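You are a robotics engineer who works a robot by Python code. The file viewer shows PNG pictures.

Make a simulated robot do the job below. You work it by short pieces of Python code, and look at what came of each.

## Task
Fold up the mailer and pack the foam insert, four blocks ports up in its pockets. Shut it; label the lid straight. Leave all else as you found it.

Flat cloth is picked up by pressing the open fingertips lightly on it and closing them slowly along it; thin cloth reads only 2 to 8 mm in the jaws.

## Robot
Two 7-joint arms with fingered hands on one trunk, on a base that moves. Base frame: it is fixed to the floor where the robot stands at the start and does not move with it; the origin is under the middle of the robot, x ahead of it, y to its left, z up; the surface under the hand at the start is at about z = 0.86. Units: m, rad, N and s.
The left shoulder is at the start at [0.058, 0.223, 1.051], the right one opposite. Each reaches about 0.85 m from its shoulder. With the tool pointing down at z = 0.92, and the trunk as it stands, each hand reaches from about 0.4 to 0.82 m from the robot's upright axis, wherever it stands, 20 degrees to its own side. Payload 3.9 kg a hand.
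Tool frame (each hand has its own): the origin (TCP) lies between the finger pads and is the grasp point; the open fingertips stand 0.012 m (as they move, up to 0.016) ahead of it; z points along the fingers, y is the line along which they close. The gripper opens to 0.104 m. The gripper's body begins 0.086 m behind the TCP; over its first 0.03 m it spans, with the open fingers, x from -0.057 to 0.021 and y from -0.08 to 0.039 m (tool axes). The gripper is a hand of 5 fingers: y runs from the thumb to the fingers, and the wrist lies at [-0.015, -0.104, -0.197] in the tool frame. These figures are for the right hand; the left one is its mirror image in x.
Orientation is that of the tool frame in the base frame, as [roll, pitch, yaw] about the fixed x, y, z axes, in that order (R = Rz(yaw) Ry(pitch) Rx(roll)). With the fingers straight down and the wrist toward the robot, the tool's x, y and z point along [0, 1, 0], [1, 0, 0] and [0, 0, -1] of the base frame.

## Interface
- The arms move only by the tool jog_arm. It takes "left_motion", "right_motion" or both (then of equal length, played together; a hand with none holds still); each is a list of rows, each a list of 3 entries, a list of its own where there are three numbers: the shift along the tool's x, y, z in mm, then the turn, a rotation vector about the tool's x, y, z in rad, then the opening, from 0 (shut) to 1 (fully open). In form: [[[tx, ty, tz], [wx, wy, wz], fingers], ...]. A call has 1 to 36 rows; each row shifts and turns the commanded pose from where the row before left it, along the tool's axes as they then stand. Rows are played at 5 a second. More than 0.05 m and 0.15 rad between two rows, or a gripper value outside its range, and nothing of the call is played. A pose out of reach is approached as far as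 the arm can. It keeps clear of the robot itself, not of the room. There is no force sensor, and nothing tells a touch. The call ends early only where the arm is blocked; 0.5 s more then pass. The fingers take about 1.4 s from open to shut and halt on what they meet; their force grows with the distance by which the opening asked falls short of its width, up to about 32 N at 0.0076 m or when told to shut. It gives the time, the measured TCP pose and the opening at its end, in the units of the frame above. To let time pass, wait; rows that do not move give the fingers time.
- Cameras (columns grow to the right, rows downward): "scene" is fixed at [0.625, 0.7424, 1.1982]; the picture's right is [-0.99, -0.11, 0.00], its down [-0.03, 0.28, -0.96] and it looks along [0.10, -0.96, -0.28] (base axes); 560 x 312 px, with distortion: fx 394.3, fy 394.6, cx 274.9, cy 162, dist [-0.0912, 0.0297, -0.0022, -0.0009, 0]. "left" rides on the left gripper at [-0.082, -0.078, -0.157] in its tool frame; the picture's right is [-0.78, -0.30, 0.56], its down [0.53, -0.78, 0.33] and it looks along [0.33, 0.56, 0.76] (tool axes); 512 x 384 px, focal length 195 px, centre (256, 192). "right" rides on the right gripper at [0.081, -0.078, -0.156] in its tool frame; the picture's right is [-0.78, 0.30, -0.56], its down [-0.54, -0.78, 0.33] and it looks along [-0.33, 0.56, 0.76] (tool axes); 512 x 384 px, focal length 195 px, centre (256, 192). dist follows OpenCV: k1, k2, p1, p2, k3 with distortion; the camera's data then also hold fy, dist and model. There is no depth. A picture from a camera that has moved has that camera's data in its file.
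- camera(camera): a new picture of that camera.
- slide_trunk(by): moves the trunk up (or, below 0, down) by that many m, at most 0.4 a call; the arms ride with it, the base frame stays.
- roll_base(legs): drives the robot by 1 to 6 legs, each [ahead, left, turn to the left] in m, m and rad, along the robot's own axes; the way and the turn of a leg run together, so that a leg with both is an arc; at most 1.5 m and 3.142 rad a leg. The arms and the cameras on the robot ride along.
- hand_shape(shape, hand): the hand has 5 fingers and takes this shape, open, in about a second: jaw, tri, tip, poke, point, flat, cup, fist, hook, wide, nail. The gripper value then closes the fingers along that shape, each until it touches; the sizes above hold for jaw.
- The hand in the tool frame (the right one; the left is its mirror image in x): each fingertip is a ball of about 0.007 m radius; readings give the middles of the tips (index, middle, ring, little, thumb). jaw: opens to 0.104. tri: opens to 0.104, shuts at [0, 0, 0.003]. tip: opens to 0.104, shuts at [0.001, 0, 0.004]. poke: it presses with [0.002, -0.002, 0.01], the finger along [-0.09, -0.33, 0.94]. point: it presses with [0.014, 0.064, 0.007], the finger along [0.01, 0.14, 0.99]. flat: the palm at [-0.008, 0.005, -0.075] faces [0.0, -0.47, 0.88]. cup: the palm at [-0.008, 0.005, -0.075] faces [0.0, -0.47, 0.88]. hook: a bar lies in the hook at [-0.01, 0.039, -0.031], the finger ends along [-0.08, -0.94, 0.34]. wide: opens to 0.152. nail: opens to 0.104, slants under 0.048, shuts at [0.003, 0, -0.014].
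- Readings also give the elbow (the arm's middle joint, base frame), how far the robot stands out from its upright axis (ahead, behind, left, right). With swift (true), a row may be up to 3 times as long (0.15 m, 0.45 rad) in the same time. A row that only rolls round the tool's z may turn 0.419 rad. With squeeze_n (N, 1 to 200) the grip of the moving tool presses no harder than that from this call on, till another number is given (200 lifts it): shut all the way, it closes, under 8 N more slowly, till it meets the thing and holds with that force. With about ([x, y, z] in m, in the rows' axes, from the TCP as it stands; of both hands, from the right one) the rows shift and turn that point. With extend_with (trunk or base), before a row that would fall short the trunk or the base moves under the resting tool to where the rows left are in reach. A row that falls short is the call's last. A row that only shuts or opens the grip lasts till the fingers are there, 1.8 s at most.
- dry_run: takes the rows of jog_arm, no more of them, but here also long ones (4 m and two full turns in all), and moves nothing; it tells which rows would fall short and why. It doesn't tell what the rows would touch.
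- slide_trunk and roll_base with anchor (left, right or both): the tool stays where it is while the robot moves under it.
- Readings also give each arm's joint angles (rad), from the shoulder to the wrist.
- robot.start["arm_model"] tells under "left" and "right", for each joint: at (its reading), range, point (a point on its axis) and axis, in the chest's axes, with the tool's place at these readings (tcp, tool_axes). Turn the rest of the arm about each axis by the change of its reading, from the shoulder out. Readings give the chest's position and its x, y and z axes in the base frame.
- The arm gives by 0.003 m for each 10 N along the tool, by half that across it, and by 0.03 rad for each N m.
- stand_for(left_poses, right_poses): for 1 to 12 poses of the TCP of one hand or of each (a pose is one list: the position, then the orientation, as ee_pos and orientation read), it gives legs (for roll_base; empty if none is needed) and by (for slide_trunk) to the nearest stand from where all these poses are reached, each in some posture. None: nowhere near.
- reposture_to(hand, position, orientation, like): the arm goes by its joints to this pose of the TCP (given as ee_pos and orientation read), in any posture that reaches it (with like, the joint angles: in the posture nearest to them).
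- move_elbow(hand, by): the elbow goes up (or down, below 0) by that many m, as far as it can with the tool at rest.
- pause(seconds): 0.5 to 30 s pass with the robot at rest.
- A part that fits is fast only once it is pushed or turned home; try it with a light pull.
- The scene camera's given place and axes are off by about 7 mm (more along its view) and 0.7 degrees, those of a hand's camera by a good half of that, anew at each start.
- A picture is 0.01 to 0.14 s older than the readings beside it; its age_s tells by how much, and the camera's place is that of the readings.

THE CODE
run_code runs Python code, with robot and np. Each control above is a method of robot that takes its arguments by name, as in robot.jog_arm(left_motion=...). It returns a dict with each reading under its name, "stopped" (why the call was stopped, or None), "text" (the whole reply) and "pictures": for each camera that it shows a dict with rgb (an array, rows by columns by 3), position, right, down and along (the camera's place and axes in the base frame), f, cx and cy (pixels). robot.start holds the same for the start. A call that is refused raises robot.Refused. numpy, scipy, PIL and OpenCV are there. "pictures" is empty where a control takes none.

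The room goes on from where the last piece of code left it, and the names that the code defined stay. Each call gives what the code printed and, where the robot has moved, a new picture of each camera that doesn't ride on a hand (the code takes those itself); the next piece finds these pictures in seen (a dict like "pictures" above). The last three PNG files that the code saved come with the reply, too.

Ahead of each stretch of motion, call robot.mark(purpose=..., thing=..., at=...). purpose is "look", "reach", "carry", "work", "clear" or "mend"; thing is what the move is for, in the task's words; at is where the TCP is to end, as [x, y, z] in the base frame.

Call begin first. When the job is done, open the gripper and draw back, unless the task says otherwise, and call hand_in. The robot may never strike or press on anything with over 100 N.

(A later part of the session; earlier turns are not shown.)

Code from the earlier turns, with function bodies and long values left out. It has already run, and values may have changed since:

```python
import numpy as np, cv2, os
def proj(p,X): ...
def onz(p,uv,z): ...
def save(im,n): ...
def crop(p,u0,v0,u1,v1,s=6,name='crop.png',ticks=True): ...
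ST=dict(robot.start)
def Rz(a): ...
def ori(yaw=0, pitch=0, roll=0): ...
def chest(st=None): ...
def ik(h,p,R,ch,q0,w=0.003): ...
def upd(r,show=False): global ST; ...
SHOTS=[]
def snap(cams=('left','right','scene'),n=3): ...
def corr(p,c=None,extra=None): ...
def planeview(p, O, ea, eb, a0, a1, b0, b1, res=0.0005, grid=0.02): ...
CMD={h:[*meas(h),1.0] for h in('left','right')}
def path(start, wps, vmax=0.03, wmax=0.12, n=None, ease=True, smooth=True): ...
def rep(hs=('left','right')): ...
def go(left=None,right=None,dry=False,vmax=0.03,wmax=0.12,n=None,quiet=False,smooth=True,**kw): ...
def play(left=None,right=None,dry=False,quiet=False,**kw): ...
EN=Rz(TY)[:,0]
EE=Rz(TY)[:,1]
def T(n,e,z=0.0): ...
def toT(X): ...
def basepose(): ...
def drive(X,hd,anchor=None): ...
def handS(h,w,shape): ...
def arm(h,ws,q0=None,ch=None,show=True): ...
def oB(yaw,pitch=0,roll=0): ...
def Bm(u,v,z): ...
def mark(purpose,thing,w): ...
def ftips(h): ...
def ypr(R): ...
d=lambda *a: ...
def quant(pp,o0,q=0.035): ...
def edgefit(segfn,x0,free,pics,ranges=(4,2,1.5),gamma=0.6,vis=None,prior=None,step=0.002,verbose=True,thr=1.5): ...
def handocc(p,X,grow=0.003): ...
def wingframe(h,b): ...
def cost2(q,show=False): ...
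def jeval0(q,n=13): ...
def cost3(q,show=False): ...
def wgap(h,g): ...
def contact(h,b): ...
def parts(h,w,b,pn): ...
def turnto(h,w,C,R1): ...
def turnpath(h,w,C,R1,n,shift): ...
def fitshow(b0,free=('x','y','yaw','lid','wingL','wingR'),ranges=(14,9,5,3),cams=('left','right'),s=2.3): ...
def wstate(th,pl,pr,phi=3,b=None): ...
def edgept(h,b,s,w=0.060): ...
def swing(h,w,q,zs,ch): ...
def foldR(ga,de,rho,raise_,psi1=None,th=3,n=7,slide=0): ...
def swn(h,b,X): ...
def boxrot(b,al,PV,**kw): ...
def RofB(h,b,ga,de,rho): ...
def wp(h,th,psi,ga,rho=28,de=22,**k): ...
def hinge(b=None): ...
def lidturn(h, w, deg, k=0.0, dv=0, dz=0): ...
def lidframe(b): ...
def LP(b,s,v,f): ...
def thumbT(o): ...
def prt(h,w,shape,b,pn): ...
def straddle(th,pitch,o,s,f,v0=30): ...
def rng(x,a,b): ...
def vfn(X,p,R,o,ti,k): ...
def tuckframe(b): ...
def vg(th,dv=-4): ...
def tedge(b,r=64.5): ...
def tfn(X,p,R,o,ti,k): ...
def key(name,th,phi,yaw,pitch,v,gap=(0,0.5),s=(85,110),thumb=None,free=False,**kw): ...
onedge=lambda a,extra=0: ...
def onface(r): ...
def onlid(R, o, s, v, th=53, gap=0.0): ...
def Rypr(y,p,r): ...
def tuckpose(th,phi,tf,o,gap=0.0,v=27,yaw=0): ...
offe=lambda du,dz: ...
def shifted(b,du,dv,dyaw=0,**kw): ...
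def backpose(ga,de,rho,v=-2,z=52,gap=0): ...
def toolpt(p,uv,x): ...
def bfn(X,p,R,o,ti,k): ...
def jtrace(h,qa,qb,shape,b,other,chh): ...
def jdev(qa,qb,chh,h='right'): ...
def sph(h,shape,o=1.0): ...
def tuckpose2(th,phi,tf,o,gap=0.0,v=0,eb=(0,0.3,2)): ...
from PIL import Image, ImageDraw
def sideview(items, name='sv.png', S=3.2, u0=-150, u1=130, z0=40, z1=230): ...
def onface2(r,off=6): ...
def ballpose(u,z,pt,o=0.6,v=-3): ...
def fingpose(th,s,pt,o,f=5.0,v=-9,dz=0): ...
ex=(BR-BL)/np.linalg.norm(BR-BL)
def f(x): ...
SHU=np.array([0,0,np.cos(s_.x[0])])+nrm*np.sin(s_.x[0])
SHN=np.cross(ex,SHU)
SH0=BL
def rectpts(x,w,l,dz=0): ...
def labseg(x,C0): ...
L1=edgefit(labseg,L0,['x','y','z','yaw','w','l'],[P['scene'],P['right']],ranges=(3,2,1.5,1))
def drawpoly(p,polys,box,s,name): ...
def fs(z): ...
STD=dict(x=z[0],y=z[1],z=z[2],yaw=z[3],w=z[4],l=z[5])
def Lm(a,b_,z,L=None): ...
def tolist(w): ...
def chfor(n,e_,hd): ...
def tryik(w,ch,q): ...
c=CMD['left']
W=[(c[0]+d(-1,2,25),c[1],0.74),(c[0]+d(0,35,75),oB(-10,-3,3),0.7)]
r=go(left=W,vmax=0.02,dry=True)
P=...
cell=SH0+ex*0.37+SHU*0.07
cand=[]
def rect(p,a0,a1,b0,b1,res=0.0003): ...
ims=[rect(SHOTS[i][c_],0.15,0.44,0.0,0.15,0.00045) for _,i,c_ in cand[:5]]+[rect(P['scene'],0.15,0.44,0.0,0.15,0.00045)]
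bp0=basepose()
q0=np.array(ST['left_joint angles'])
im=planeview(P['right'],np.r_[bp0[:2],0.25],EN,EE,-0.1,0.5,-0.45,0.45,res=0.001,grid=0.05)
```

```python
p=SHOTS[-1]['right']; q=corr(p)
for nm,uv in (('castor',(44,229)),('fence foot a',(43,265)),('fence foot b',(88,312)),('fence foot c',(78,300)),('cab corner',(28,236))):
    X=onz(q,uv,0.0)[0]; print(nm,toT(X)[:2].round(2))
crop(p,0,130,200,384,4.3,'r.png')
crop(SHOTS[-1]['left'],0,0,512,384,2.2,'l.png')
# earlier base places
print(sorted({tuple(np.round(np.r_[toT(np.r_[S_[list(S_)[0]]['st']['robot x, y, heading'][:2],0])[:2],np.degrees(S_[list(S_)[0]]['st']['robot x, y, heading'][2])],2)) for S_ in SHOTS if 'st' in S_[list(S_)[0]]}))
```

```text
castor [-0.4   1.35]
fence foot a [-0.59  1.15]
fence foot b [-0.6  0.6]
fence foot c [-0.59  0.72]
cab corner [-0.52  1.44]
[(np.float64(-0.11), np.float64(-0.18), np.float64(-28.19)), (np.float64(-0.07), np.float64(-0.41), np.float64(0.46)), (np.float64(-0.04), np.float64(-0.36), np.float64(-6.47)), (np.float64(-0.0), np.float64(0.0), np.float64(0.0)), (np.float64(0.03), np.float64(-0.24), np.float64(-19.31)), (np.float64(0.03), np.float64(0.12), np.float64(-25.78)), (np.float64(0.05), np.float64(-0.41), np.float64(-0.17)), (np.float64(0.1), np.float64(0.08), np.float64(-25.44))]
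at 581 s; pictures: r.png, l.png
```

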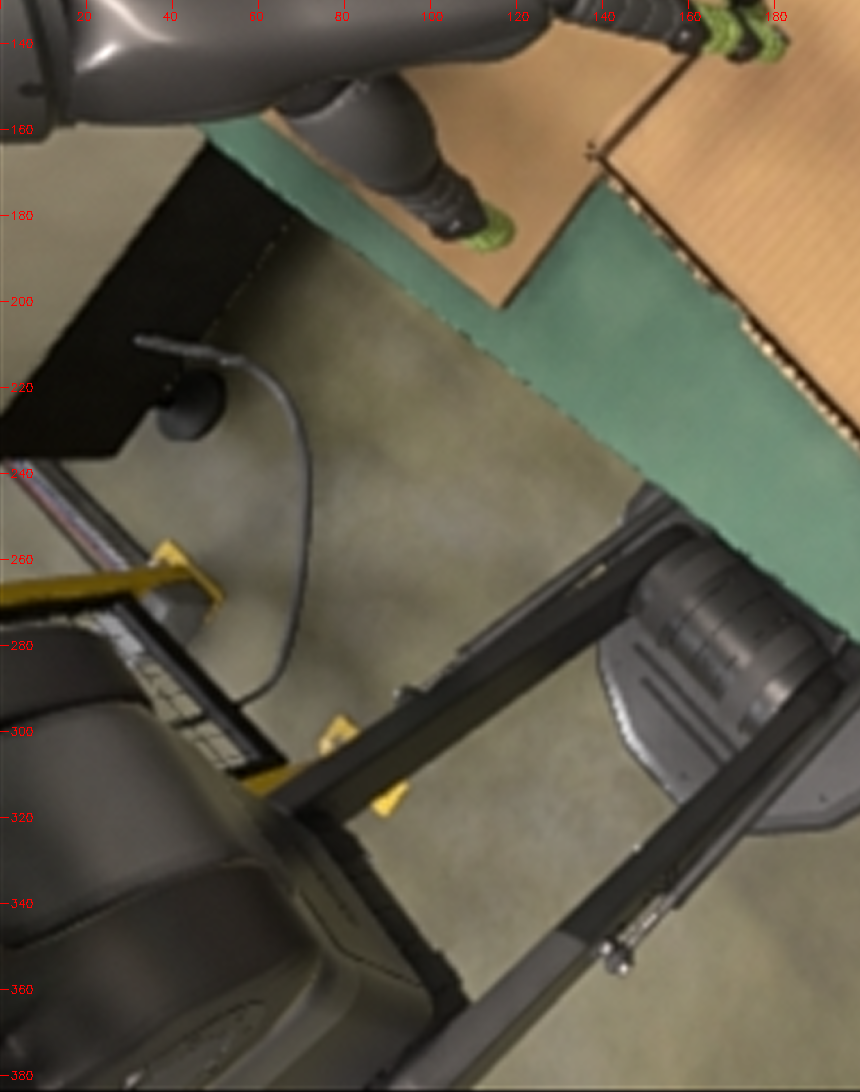

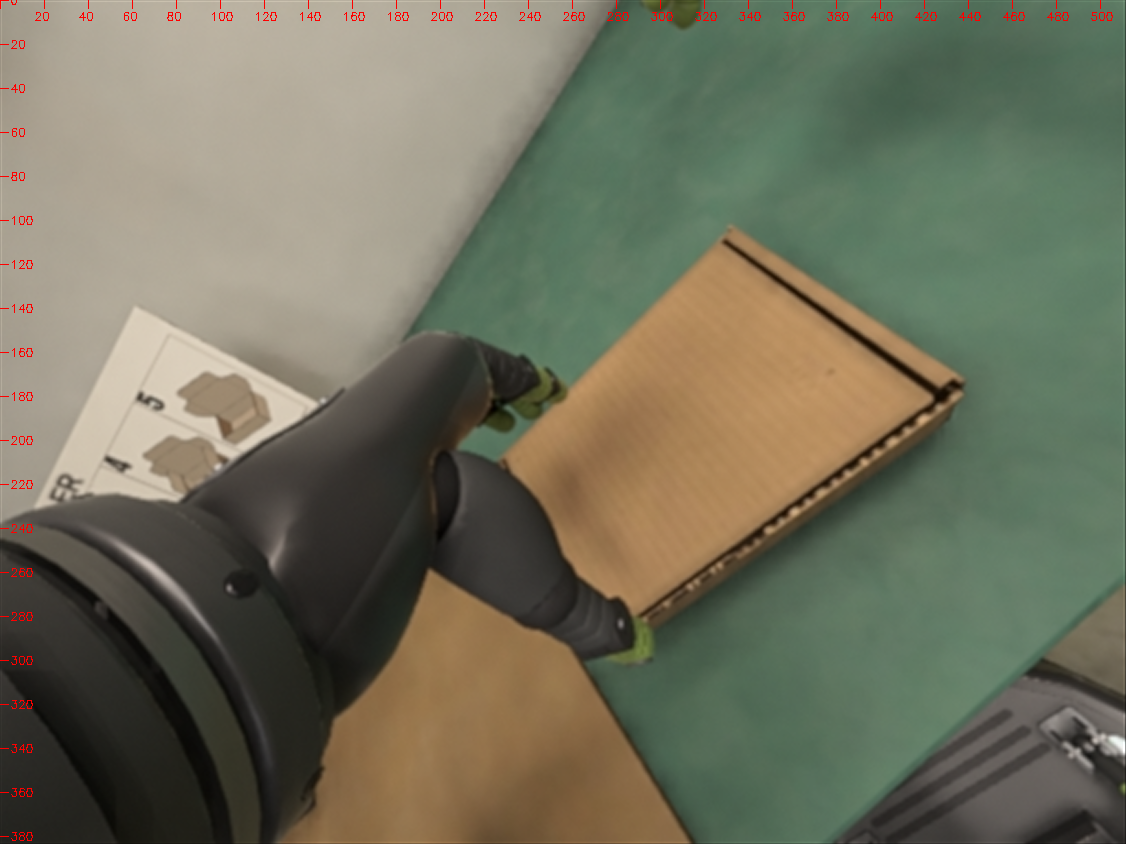

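```python
mark('reach','label',Lm(43,0,2))
drive(T(0.103,0.22),-41); rep()
ch0=chest(); bp0=basepose(); q0=np.array(ST['left_joint angles'])
ROLL=8
H=(Lm(38,0,55),ori(L1['yaw']-90,0,ROLL),0.66)
c=CMD['left']; print(toT(c[0]).round(3),ypr(c[1]),toT(H[0]).round(3))
mid=((c[0]+H[0])/2+[0,0,0.03]-EN*0.02,ori(-85,-1,6),0.68)
pp=path(c,[mid,H],vmax=0.04,wmax=0.12); print(len(pp))
print('sheet gap',[int(((handS('left',w,'wide')[0]-SH0)@SHN-handS('left',w,'wide')[1]).min()*1000) for w in pp])
arm('left',pp[::3]+[pp[-1]])
play(left=pp,dry=True);
```

```text
base n,e,hd [0.0985 0.2224] -40.8 []
left tcpB [-90.8  42.8 150. ] err [0. 0. 0.] rot [0. 0. 0.] open 0.1072 | idx [-38.6  12.  144.5] thumb [-144.5   68.5  152.4] | tool [-0.0059, 0.0606, 0.0019] [0.0004, -0.0596, 0.0009] elb [0.5803, 0.1198, 1.1876]
right tcpB [-105.  -174.1  208.2] err [0. 0. 0.] rot [0. 0. 0.] open 0.0 | idx [  -7.7 -158.6  192.9] thumb [ -30.4 -155.1  240.8] | tool [0.0119, 0.0958, -0.025] [0.0401, 0.0564, -0.0469] elb [0.028, -0.3289, 1.1181]
[ 0.484 -0.042  0.15 ] [-25.29473697  -3.12792864   3.15126787] [0.769 0.472 0.138]
19
sheet gap [289, 286, 279, 271, 261, 251, 240, 228, 216, 203, 190, 175, 160, 143, 126, 109, 95, 86, 83]
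left [ 1.61  0.1  -1.46  1.69  1.01 -1.57  1.27] err 0.0 0.0 elbB [-132.  391.  322.] wrB [-172.   93.  354.]
left [ 1.61  0.39 -1.42  1.9   1.06 -1.48  1.06] err 0.0 0.0 elbB [-131.  485.  322.] wrB [-150.  186.  365.]
left [ 1.58  0.76 -1.35  2.02  1.21 -1.3   0.63] err 0.0 0.0 elbB [-171.  601.  315.] wrB [-114.  309.  372.]
left [ 1.51  1.06 -1.27  1.93  1.48 -1.16  0.03] err 0.0 0.0 elbB [-230.  677.  307.] wrB [-69. 428. 373.]
left [ 1.42  1.19 -1.19  1.66  1.79 -1.2  -0.64] err 0.0 0.0 elbB [-264.  705.  300.] wrB [-15. 545. 364.]
left [ 1.39  1.13 -1.13  1.17  1.96 -1.43 -1.27] err 0.0 0.0 elbB [-251.  694.  293.] wrB [ 45. 656. 346.]
left [ 1.44  1.02 -1.13  0.81  1.95 -1.59 -1.58] err 0.1 0.0 elbB [-223.  669.  295.] wrB [ 75. 705. 335.]
left [ 1.44  1.02 -1.13  0.81  1.95 -1.59 -1.58] err 0.0 0.0 elbB [-223.  669.  295.] wrB [ 76. 705. 335.]
left [ 1.44  1.02 -1.13  0.81  1.95 -1.59 -1.58] err 0.0 0.0 elbB [-223.  669.  295.] wrB [ 76. 705. 335.]
19 rows: ['every row is in reach']
at 583 s; pictures: scene
```

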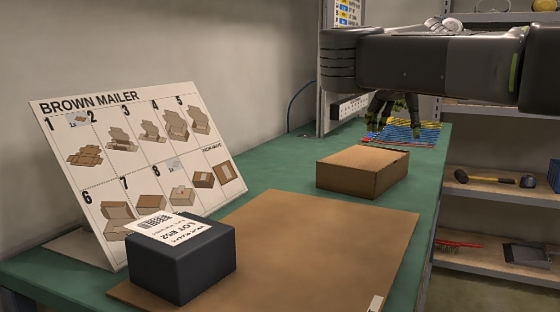

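```python
pp=[(w[0],w[1],0.7) for w in pp]
mark('reach','label',H)
play(left=pp)
P=snap(n=5)
drawpoly(P['left'],[rectpts(L1,L1['w'],L1['l']),rectpts(STD,STD['w'],STD['l'])],(0,0,512,384),2.5,'l.png')
drawpoly(P['scene'],[rectpts(L1,L1['w'],L1['l'])],(60,120,260,312),6,'s.png')
```

```text
left tcpB [ 92.1 602.3 136.9] err [-0.2  0.9 -0.9] rot [-0.3  0.3  0.1] open 0.1072 | idx [ 89.  541.5 134.7] thumb [ 90.2 661.9 135.6] | tool [-0.0059, 0.0606, 0.0019] [0.0004, -0.0596, 0.0009] elb [0.6447, 0.4128, 1.1589]
at 588 s; pictures: scene, l.png, s.png
```

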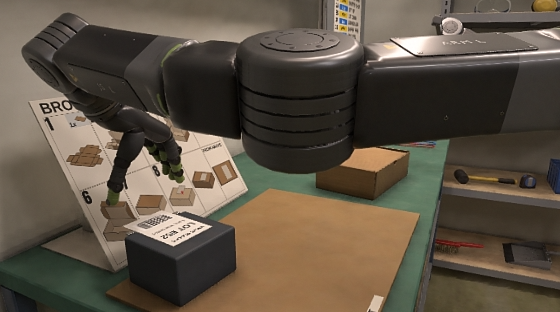

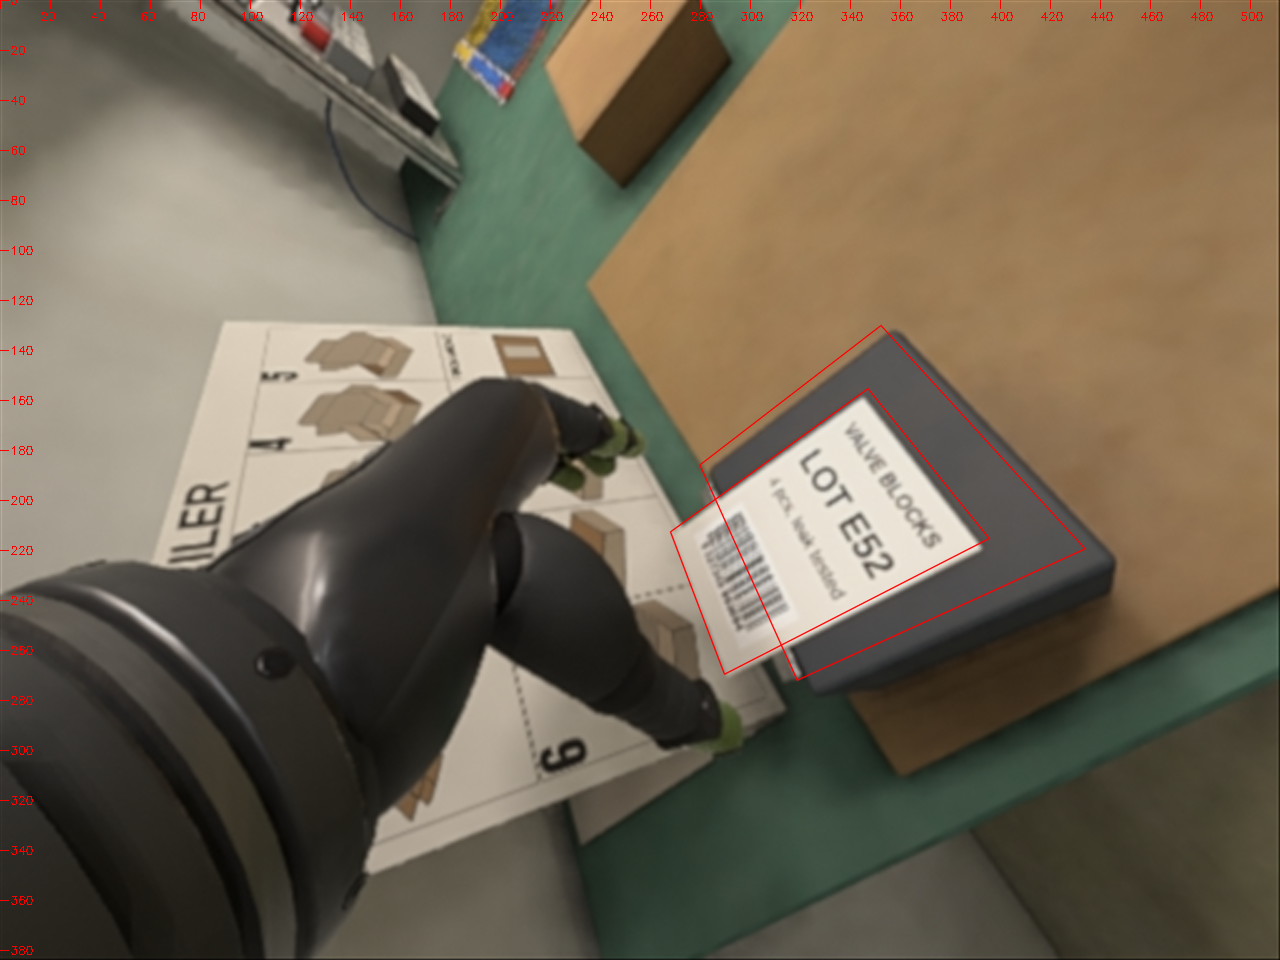

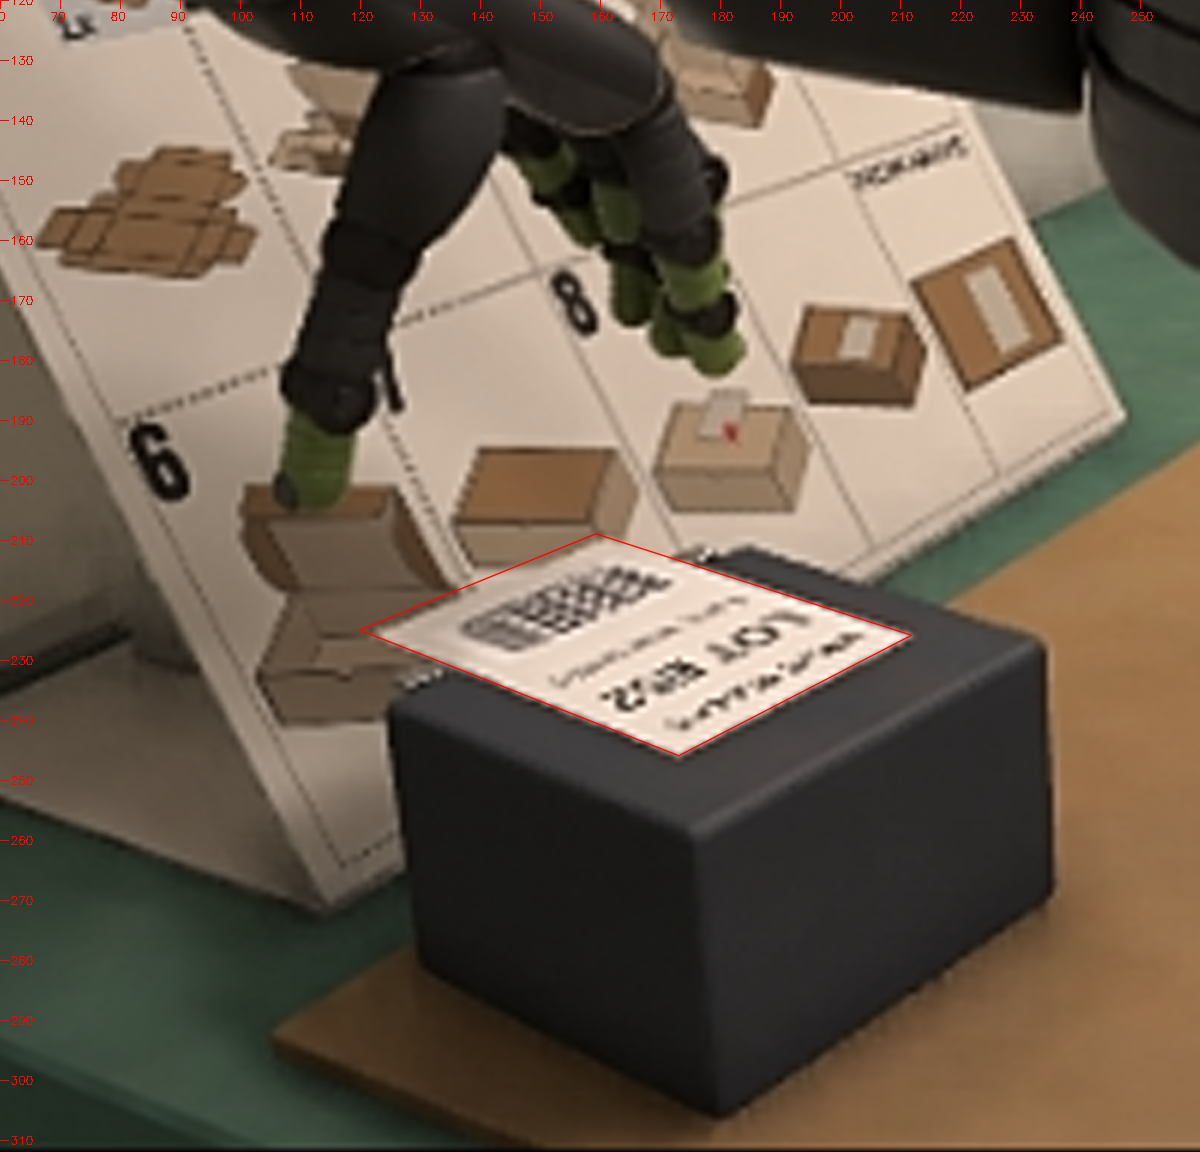

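```python
crop(P['left'],255,185,345,290,11,'l.png')
L2=edgefit(labseg,dict(L1,l=0.114),['x','y','z','yaw','w','l'],[P['scene'],P['left']],ranges=(4,2,1.5,1))
L2b=edgefit(labseg,L2,['x','y','z','yaw','w','l','rx','ry'],[P['scene'],P['left']],ranges=(2,1.5,1))
drawpoly(P['left'],[rectpts(L2,L2['w'],L2['l'])],(255,120,455,290),6.3,'l2.png')
im=planeview(P['left'],Lm(0,0,0,L2),Rz(L2['yaw'])[:,0],Rz(L2['yaw'])[:,1],-0.09,0.08,-0.075,0.075,res=0.00016,grid=0.01); save(im,'pv.png')
```

```text
{'x': 850.4, 'y': 210.0, 'z': 947.4, 'yaw': -28.1, 'w': 75.8, 'l': 111.9} n [148, 176] med 0.1
{'x': 850.6, 'y': 209.8, 'z': 947.2, 'yaw': -28.4, 'w': 76.0, 'l': 112.5, 'rx': 0.2, 'ry': 0.9} n [155, 178] med 0.11
at 588 s; pictures: l.png, l2.png, pv.png
```

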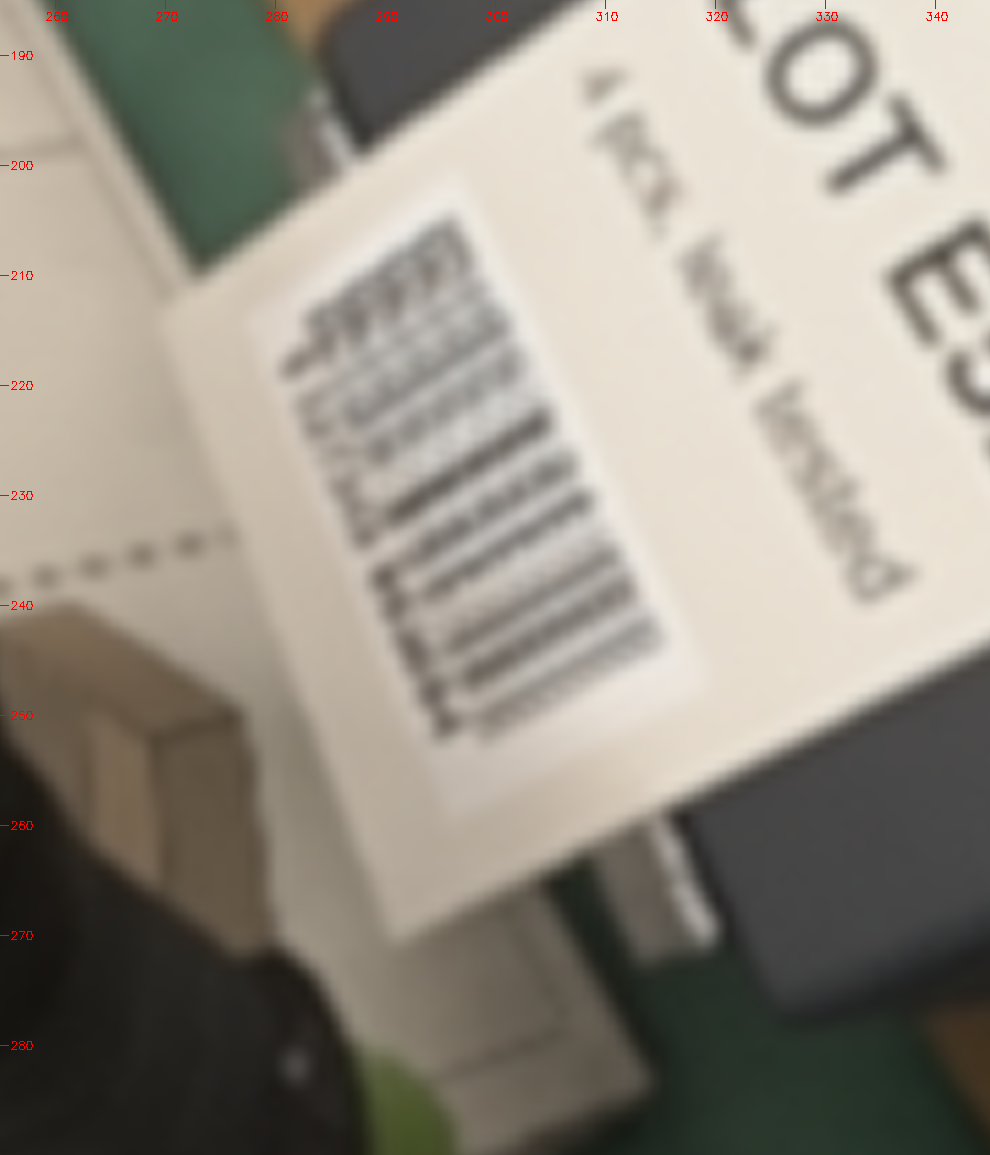

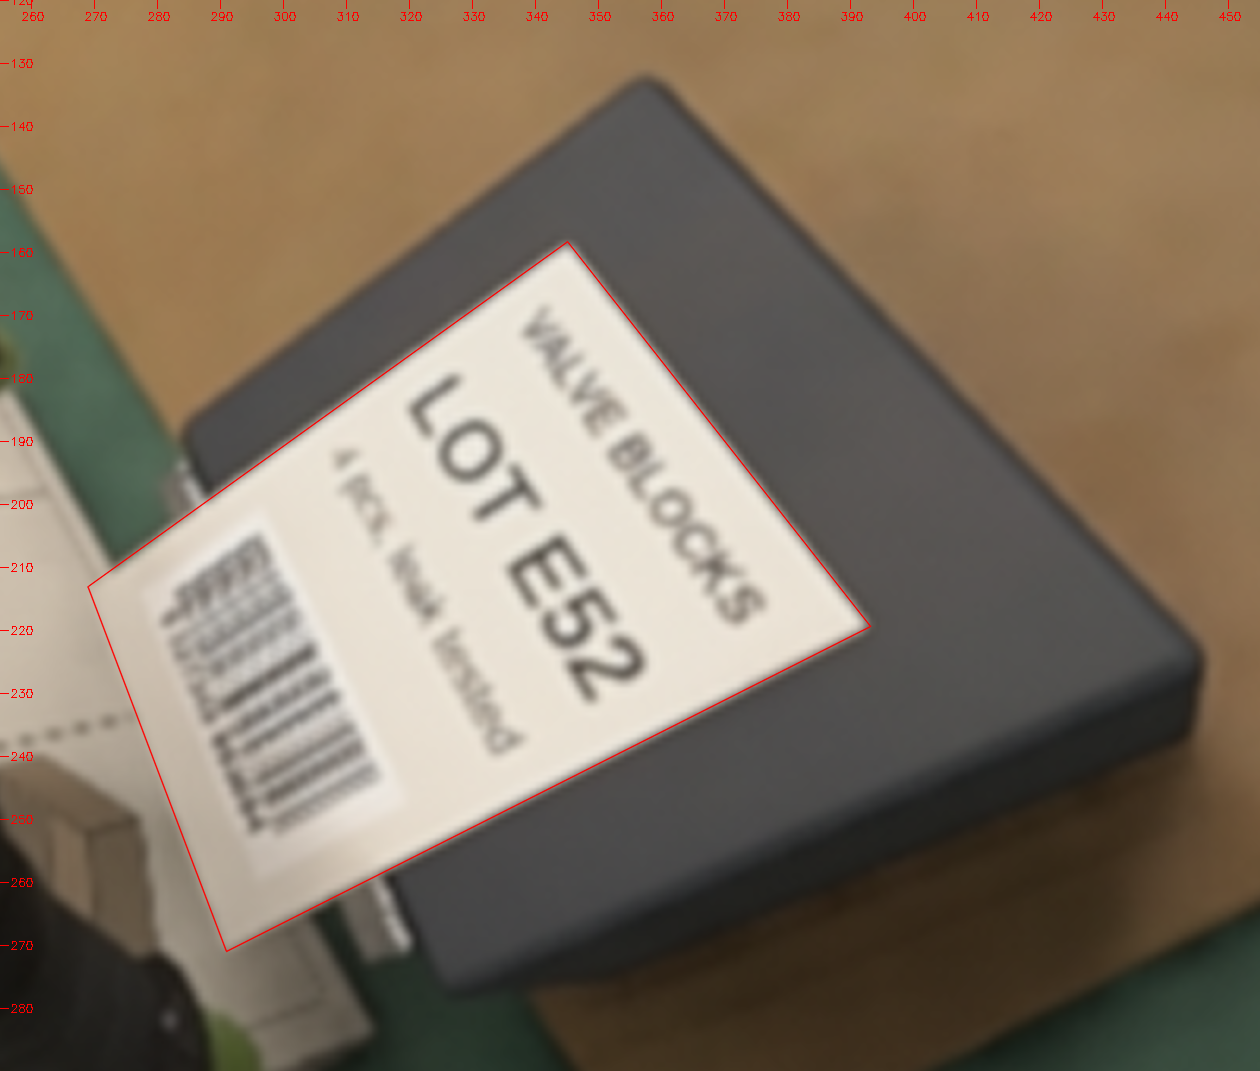

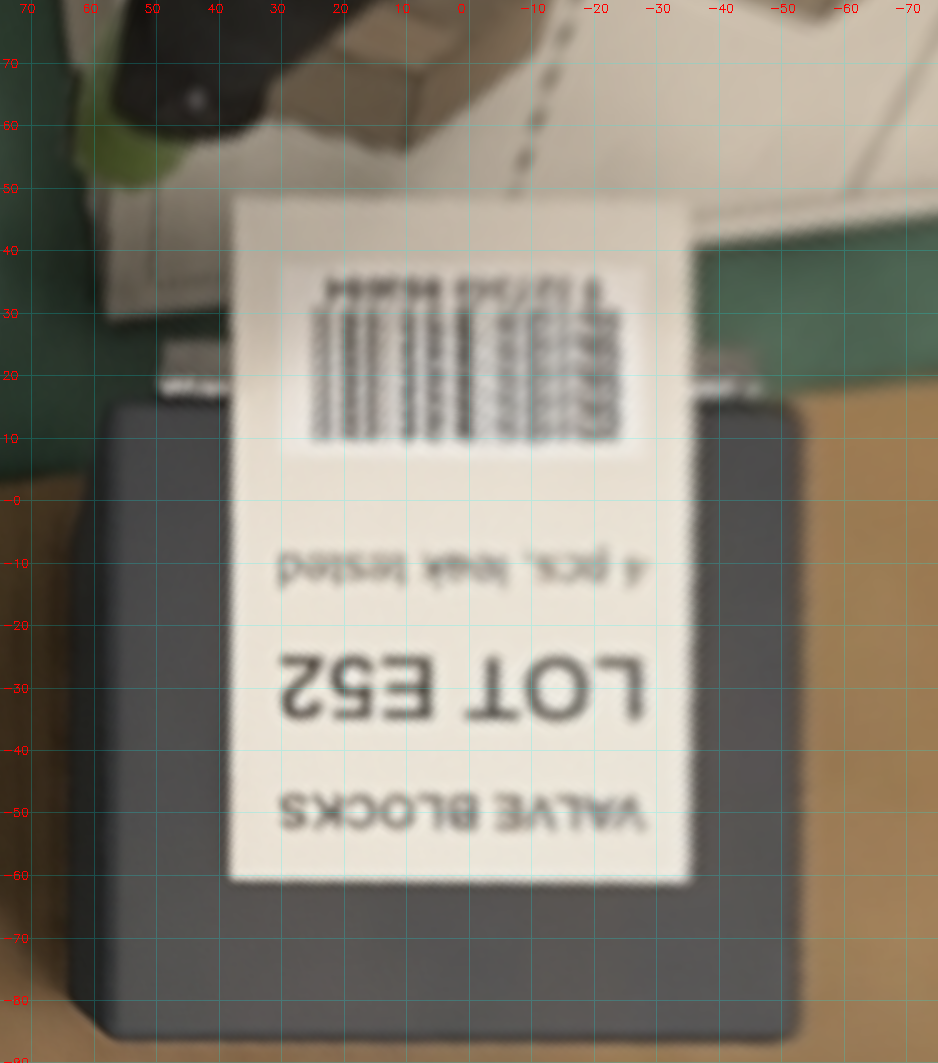

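```python
mark('reach','label',Lm(46,0,2,L2))
r=upd(robot.hand_shape(shape='tip',hand='left')); CMD['left'][2]=1.0; rep(['left']); print(np.array(ST['left_fingertips'])*1000)
P=snap(n=5)
crop(P['left'],180,120,400,330,5.5,'l.png'); crop(P['scene'],80,110,240,260,7.5,'s.png');
```

```text
left tcpB [ 92.3 602.3 136.9] err [-0.   0.8 -0.9] rot [-0.3  0.3  0.1] open 0.0992 | idx [ 95.  542.8 135.6] thumb [ 89.8 661.9 134.2] | tool [0.0, 0.0595, 0.0018] [-0.0003, -0.0597, 0.0022] elb [0.6447, 0.4128, 1.1589]
[[  0.   59.5   1.8]
 [  9.3  -2.3 -45. ]
 [ 25.5  -6.8 -48.9]
 [ 36.1  -9.1 -56.2]
 [ -0.3 -59.7   2.2]]
at 589 s; pictures: scene, l.png, s.png
```

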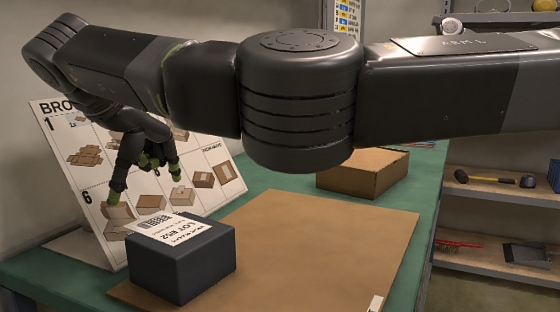

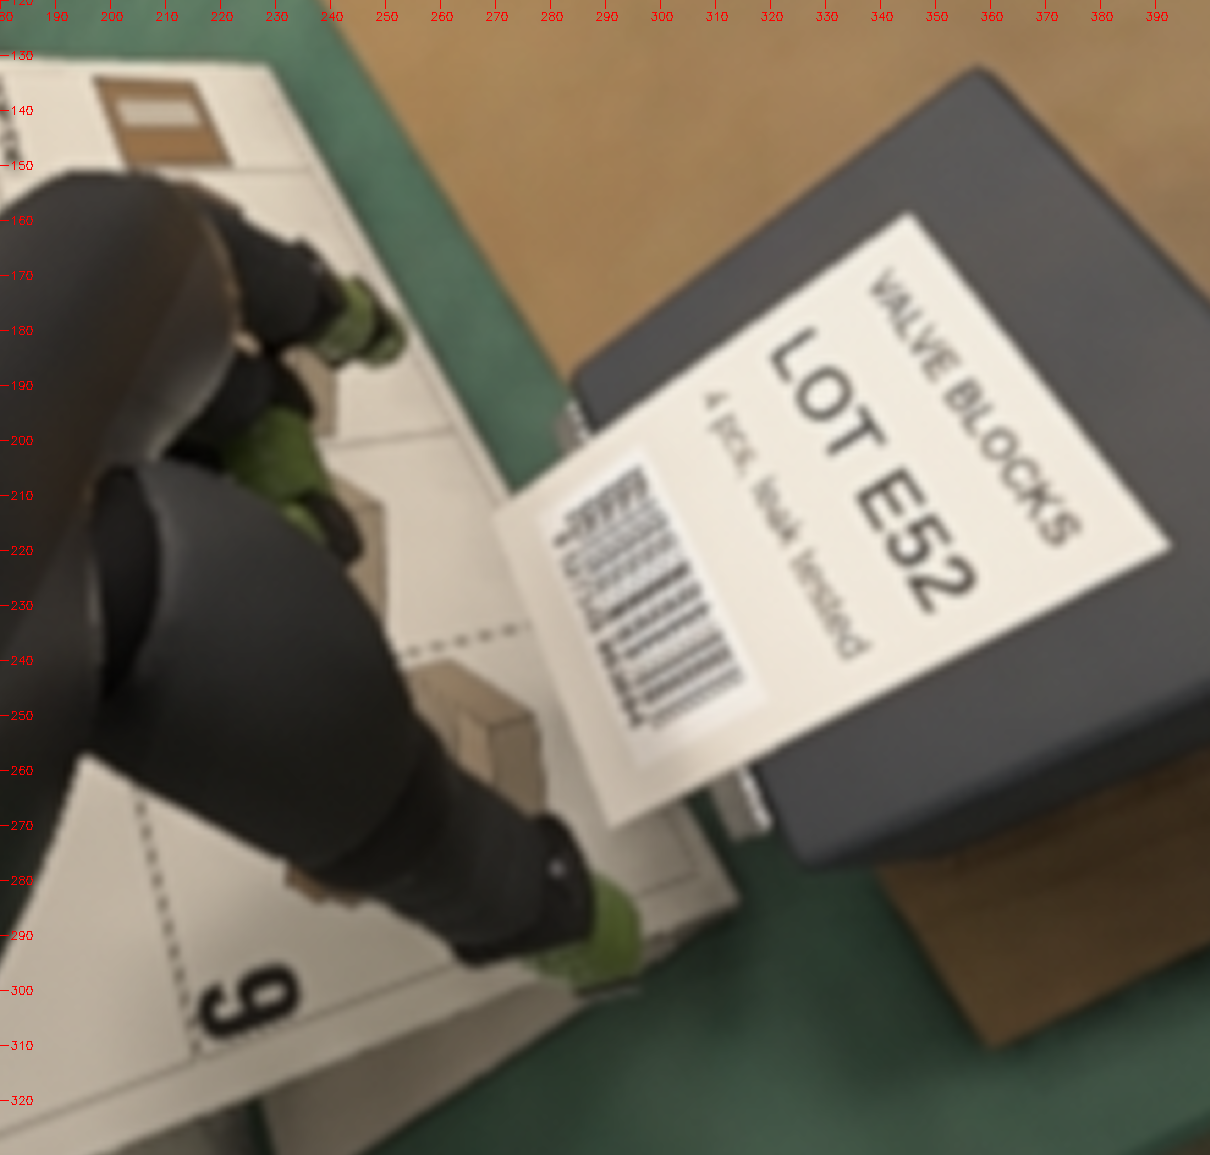

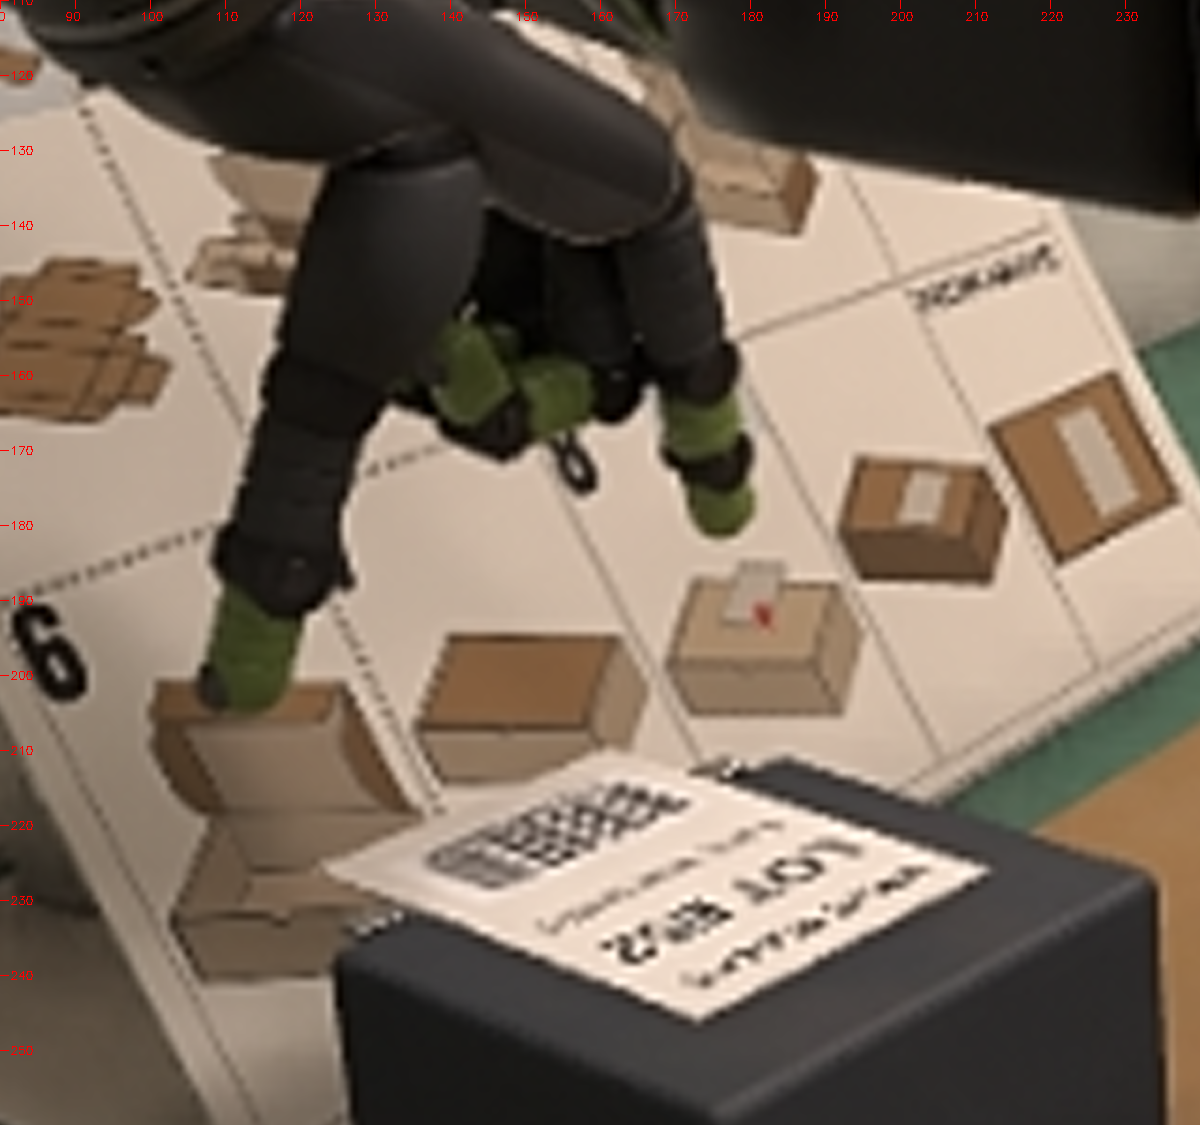

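```python
L2['yaw']=-28.2
Rg=ori(L2['yaw']-90,0,ROLL)
G=(Lm(46,0,-1.5,L2)-Rg@np.array([0,0,0.003]),Rg,0.87)
pp=quant(path(CMD['left'],[(G[0]+[0,0,0.02],Rg,0.87),G],vmax=0.012),1.0)
r=play(left=pp,dry=True)
def toL(X,L=None):
    L=L or L2; return (np.asarray(X)-[L['x'],L['y'],L['z']])@Rz(L['yaw'])*1000
def circ(p,X,r):
    q=corr(p); a=X-q['position']; a/=np.linalg.norm(a); e1=np.cross(a,[0.3,0.5,0.8]); e1/=np.linalg.norm(e1); e2=np.cross(a,e1); t=np.linspace(0,2*np.pi,25)[:-1]
    return X+r*(np.cos(t)[:,None]*e1+np.sin(t)[:,None]*e2)
if 'every row' in r['text']:
    mark('reach','label',G)
    play(left=pp); Ph=P
    P=snap(n=5); t=ftips('left'); print(toL(t[[0,4]]).round(1))
    L3=edgefit(labseg,L2,['x','y','z','yaw','w','l'],[P['scene'],P['left'],Ph['left']],ranges=(2,1.5,1)); print(toL(t[[0,4]],L3).round(1))
    drawpoly(P['left'],[rectpts(L2,L2['w'],L2['l']),circ(P['left'],t[0],0.007),circ(P['left'],t[4],0.008)],(220,110,430,320),5.5,'l.png')
    drawpoly(P['scene'],[rectpts(L2,L2['w'],L2['l']),circ(P['scene'],t[0],0.007),circ(P['scene'],t[4],0.008)],(95,175,225,265),10,'s.png')
```

```text
6 rows: ['every row is in reach']
left tcpB [102.  602.5  92.4] err [ 1.6 -1.8  6.1] rot [-0.6 -0.3 -0.1] open 0.0906 | idx [104.5 567.2  85.1] thumb [102.6 636.2  86.5] | tool [0.0002, 0.0353, 0.0076] [0.0009, -0.0337, 0.0059] elb [0.6464, 0.4004, 1.1442]
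[[ 48.4 -37.2   0.3]
 [ 49.   31.8   1.6]]
{'x': 850.6, 'y': 210.4, 'z': 947.4, 'yaw': -28.2, 'w': 75.2, 'l': 111.9} n [140, 142, 176] med 0.18
[[ 48.5 -37.6   0.2]
 [ 49.   31.5   1.5]]
at 591 s; pictures: scene, l.png, s.png
```

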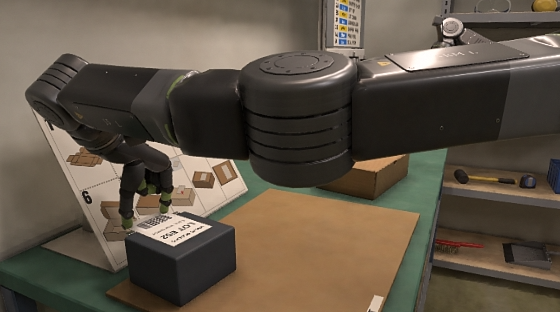

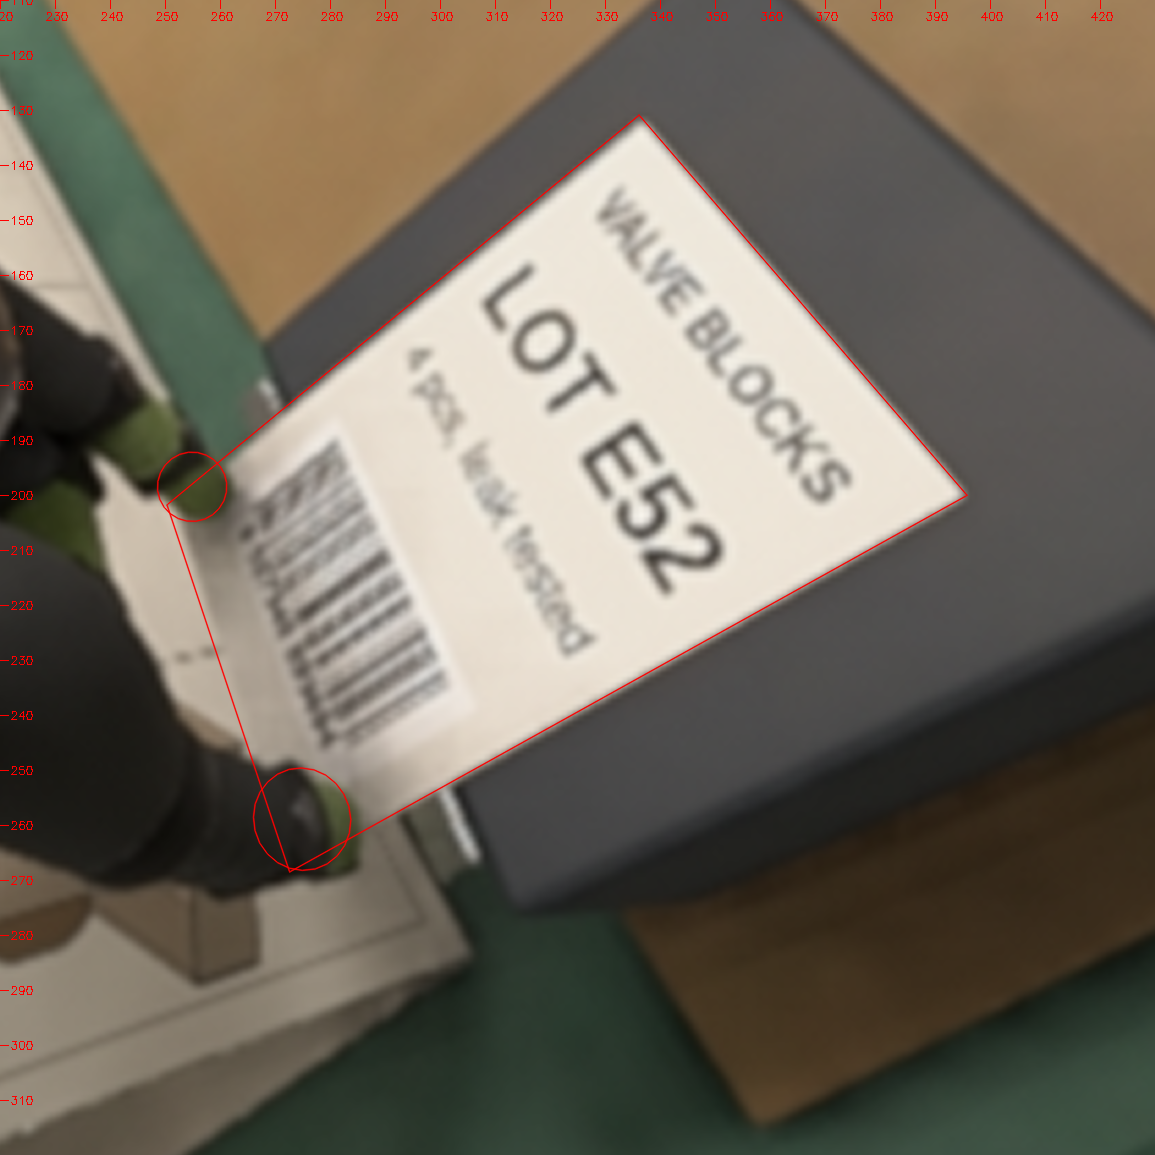

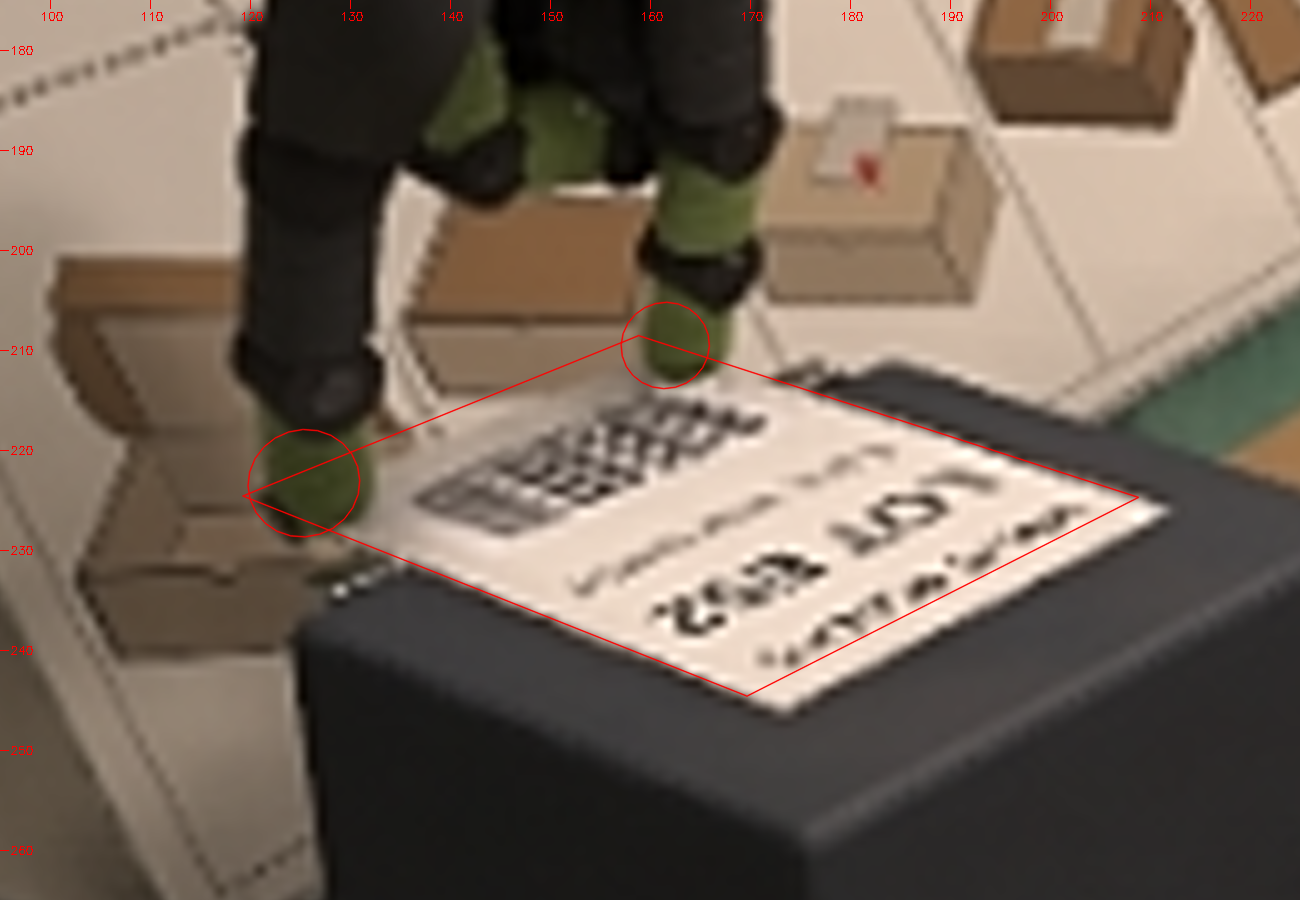

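```python
print(ST['text']); print([round(w[2],3) for w in pp],[toL(w[0]).round(1) for w in pp])
crop(P['left'],225,165,325,285,10,'l.png'); crop(P['scene'],110,190,190,245,16,'s.png'); crop(P['right'],0,0,512,384,2.4,'r.png');
```

```text
time: 590.8
left_ee_pos: [0.8911, 0.1861, 0.9549]
left_orientation: [3.135, -0.15, -0.493]
left_opening: 0.0906
left_shape: tip
left_fingertips: [[0.0002, 0.0353, 0.0076], [0.0087, -0.0043, -0.054], [0.0247, -0.007, -0.0611], [0.0358, -0.0073, -0.0666], [0.0009, -0.0337, 0.0059]]
left_joint angles: [1.361, 0.977, -1.147, 0.728, 1.977, -1.524, -1.682]
left_elbow: [0.6464, 0.4004, 1.1442]
right_ee_pos: [0.3203, -0.3783, 1.0711]
right_orientation: [-2.613, -0.603, 0.944]
right_opening: 0.0
right_shape: flat
right_fingertips: [[0.0119, 0.0958, -0.025], [-0.0119, 0.1064, -0.0203], [-0.0329, 0.0975, -0.0235], [-0.0558, 0.0766, -0.0357], [0.0401, 0.0564, -0.0469]]
right_joint angles: [1.229, 0.885, -0.66, 1.239, 1.716, -1.824, 0.302]
right_elbow: [0.0306, -0.3268, 1.1168]
left joints allow a turn about the tool's z of: [0.349, -4.189]
trunk travel left (down, up): [-0.295, 0.097]
robot x, y, heading: [0.1668, 0.177, -0.712]
stands out: [0.59, 0.369, 0.647, 0.546]
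chest position: [0.1508, 0.1857, 1.1825]
chest axes: [[0.7527, -0.6575, -0.0336], [0.6579, 0.7531, 0.0011], [0.0246, -0.0229, 0.9994]]
[1.0, 0.937, 0.937, 0.87, 0.87, 0.87] [array([39.5, -1.9, 48. ]), array([43. , -0.8, 37.9]), array([45.2, -0.1, 27.6]), array([45.6,  0. , 17.3]), array([45.6,  0. ,  6.7]), array([45.6,  0. ,  1.5])]
at 591 s; pictures: l.png, s.png, r.png
```

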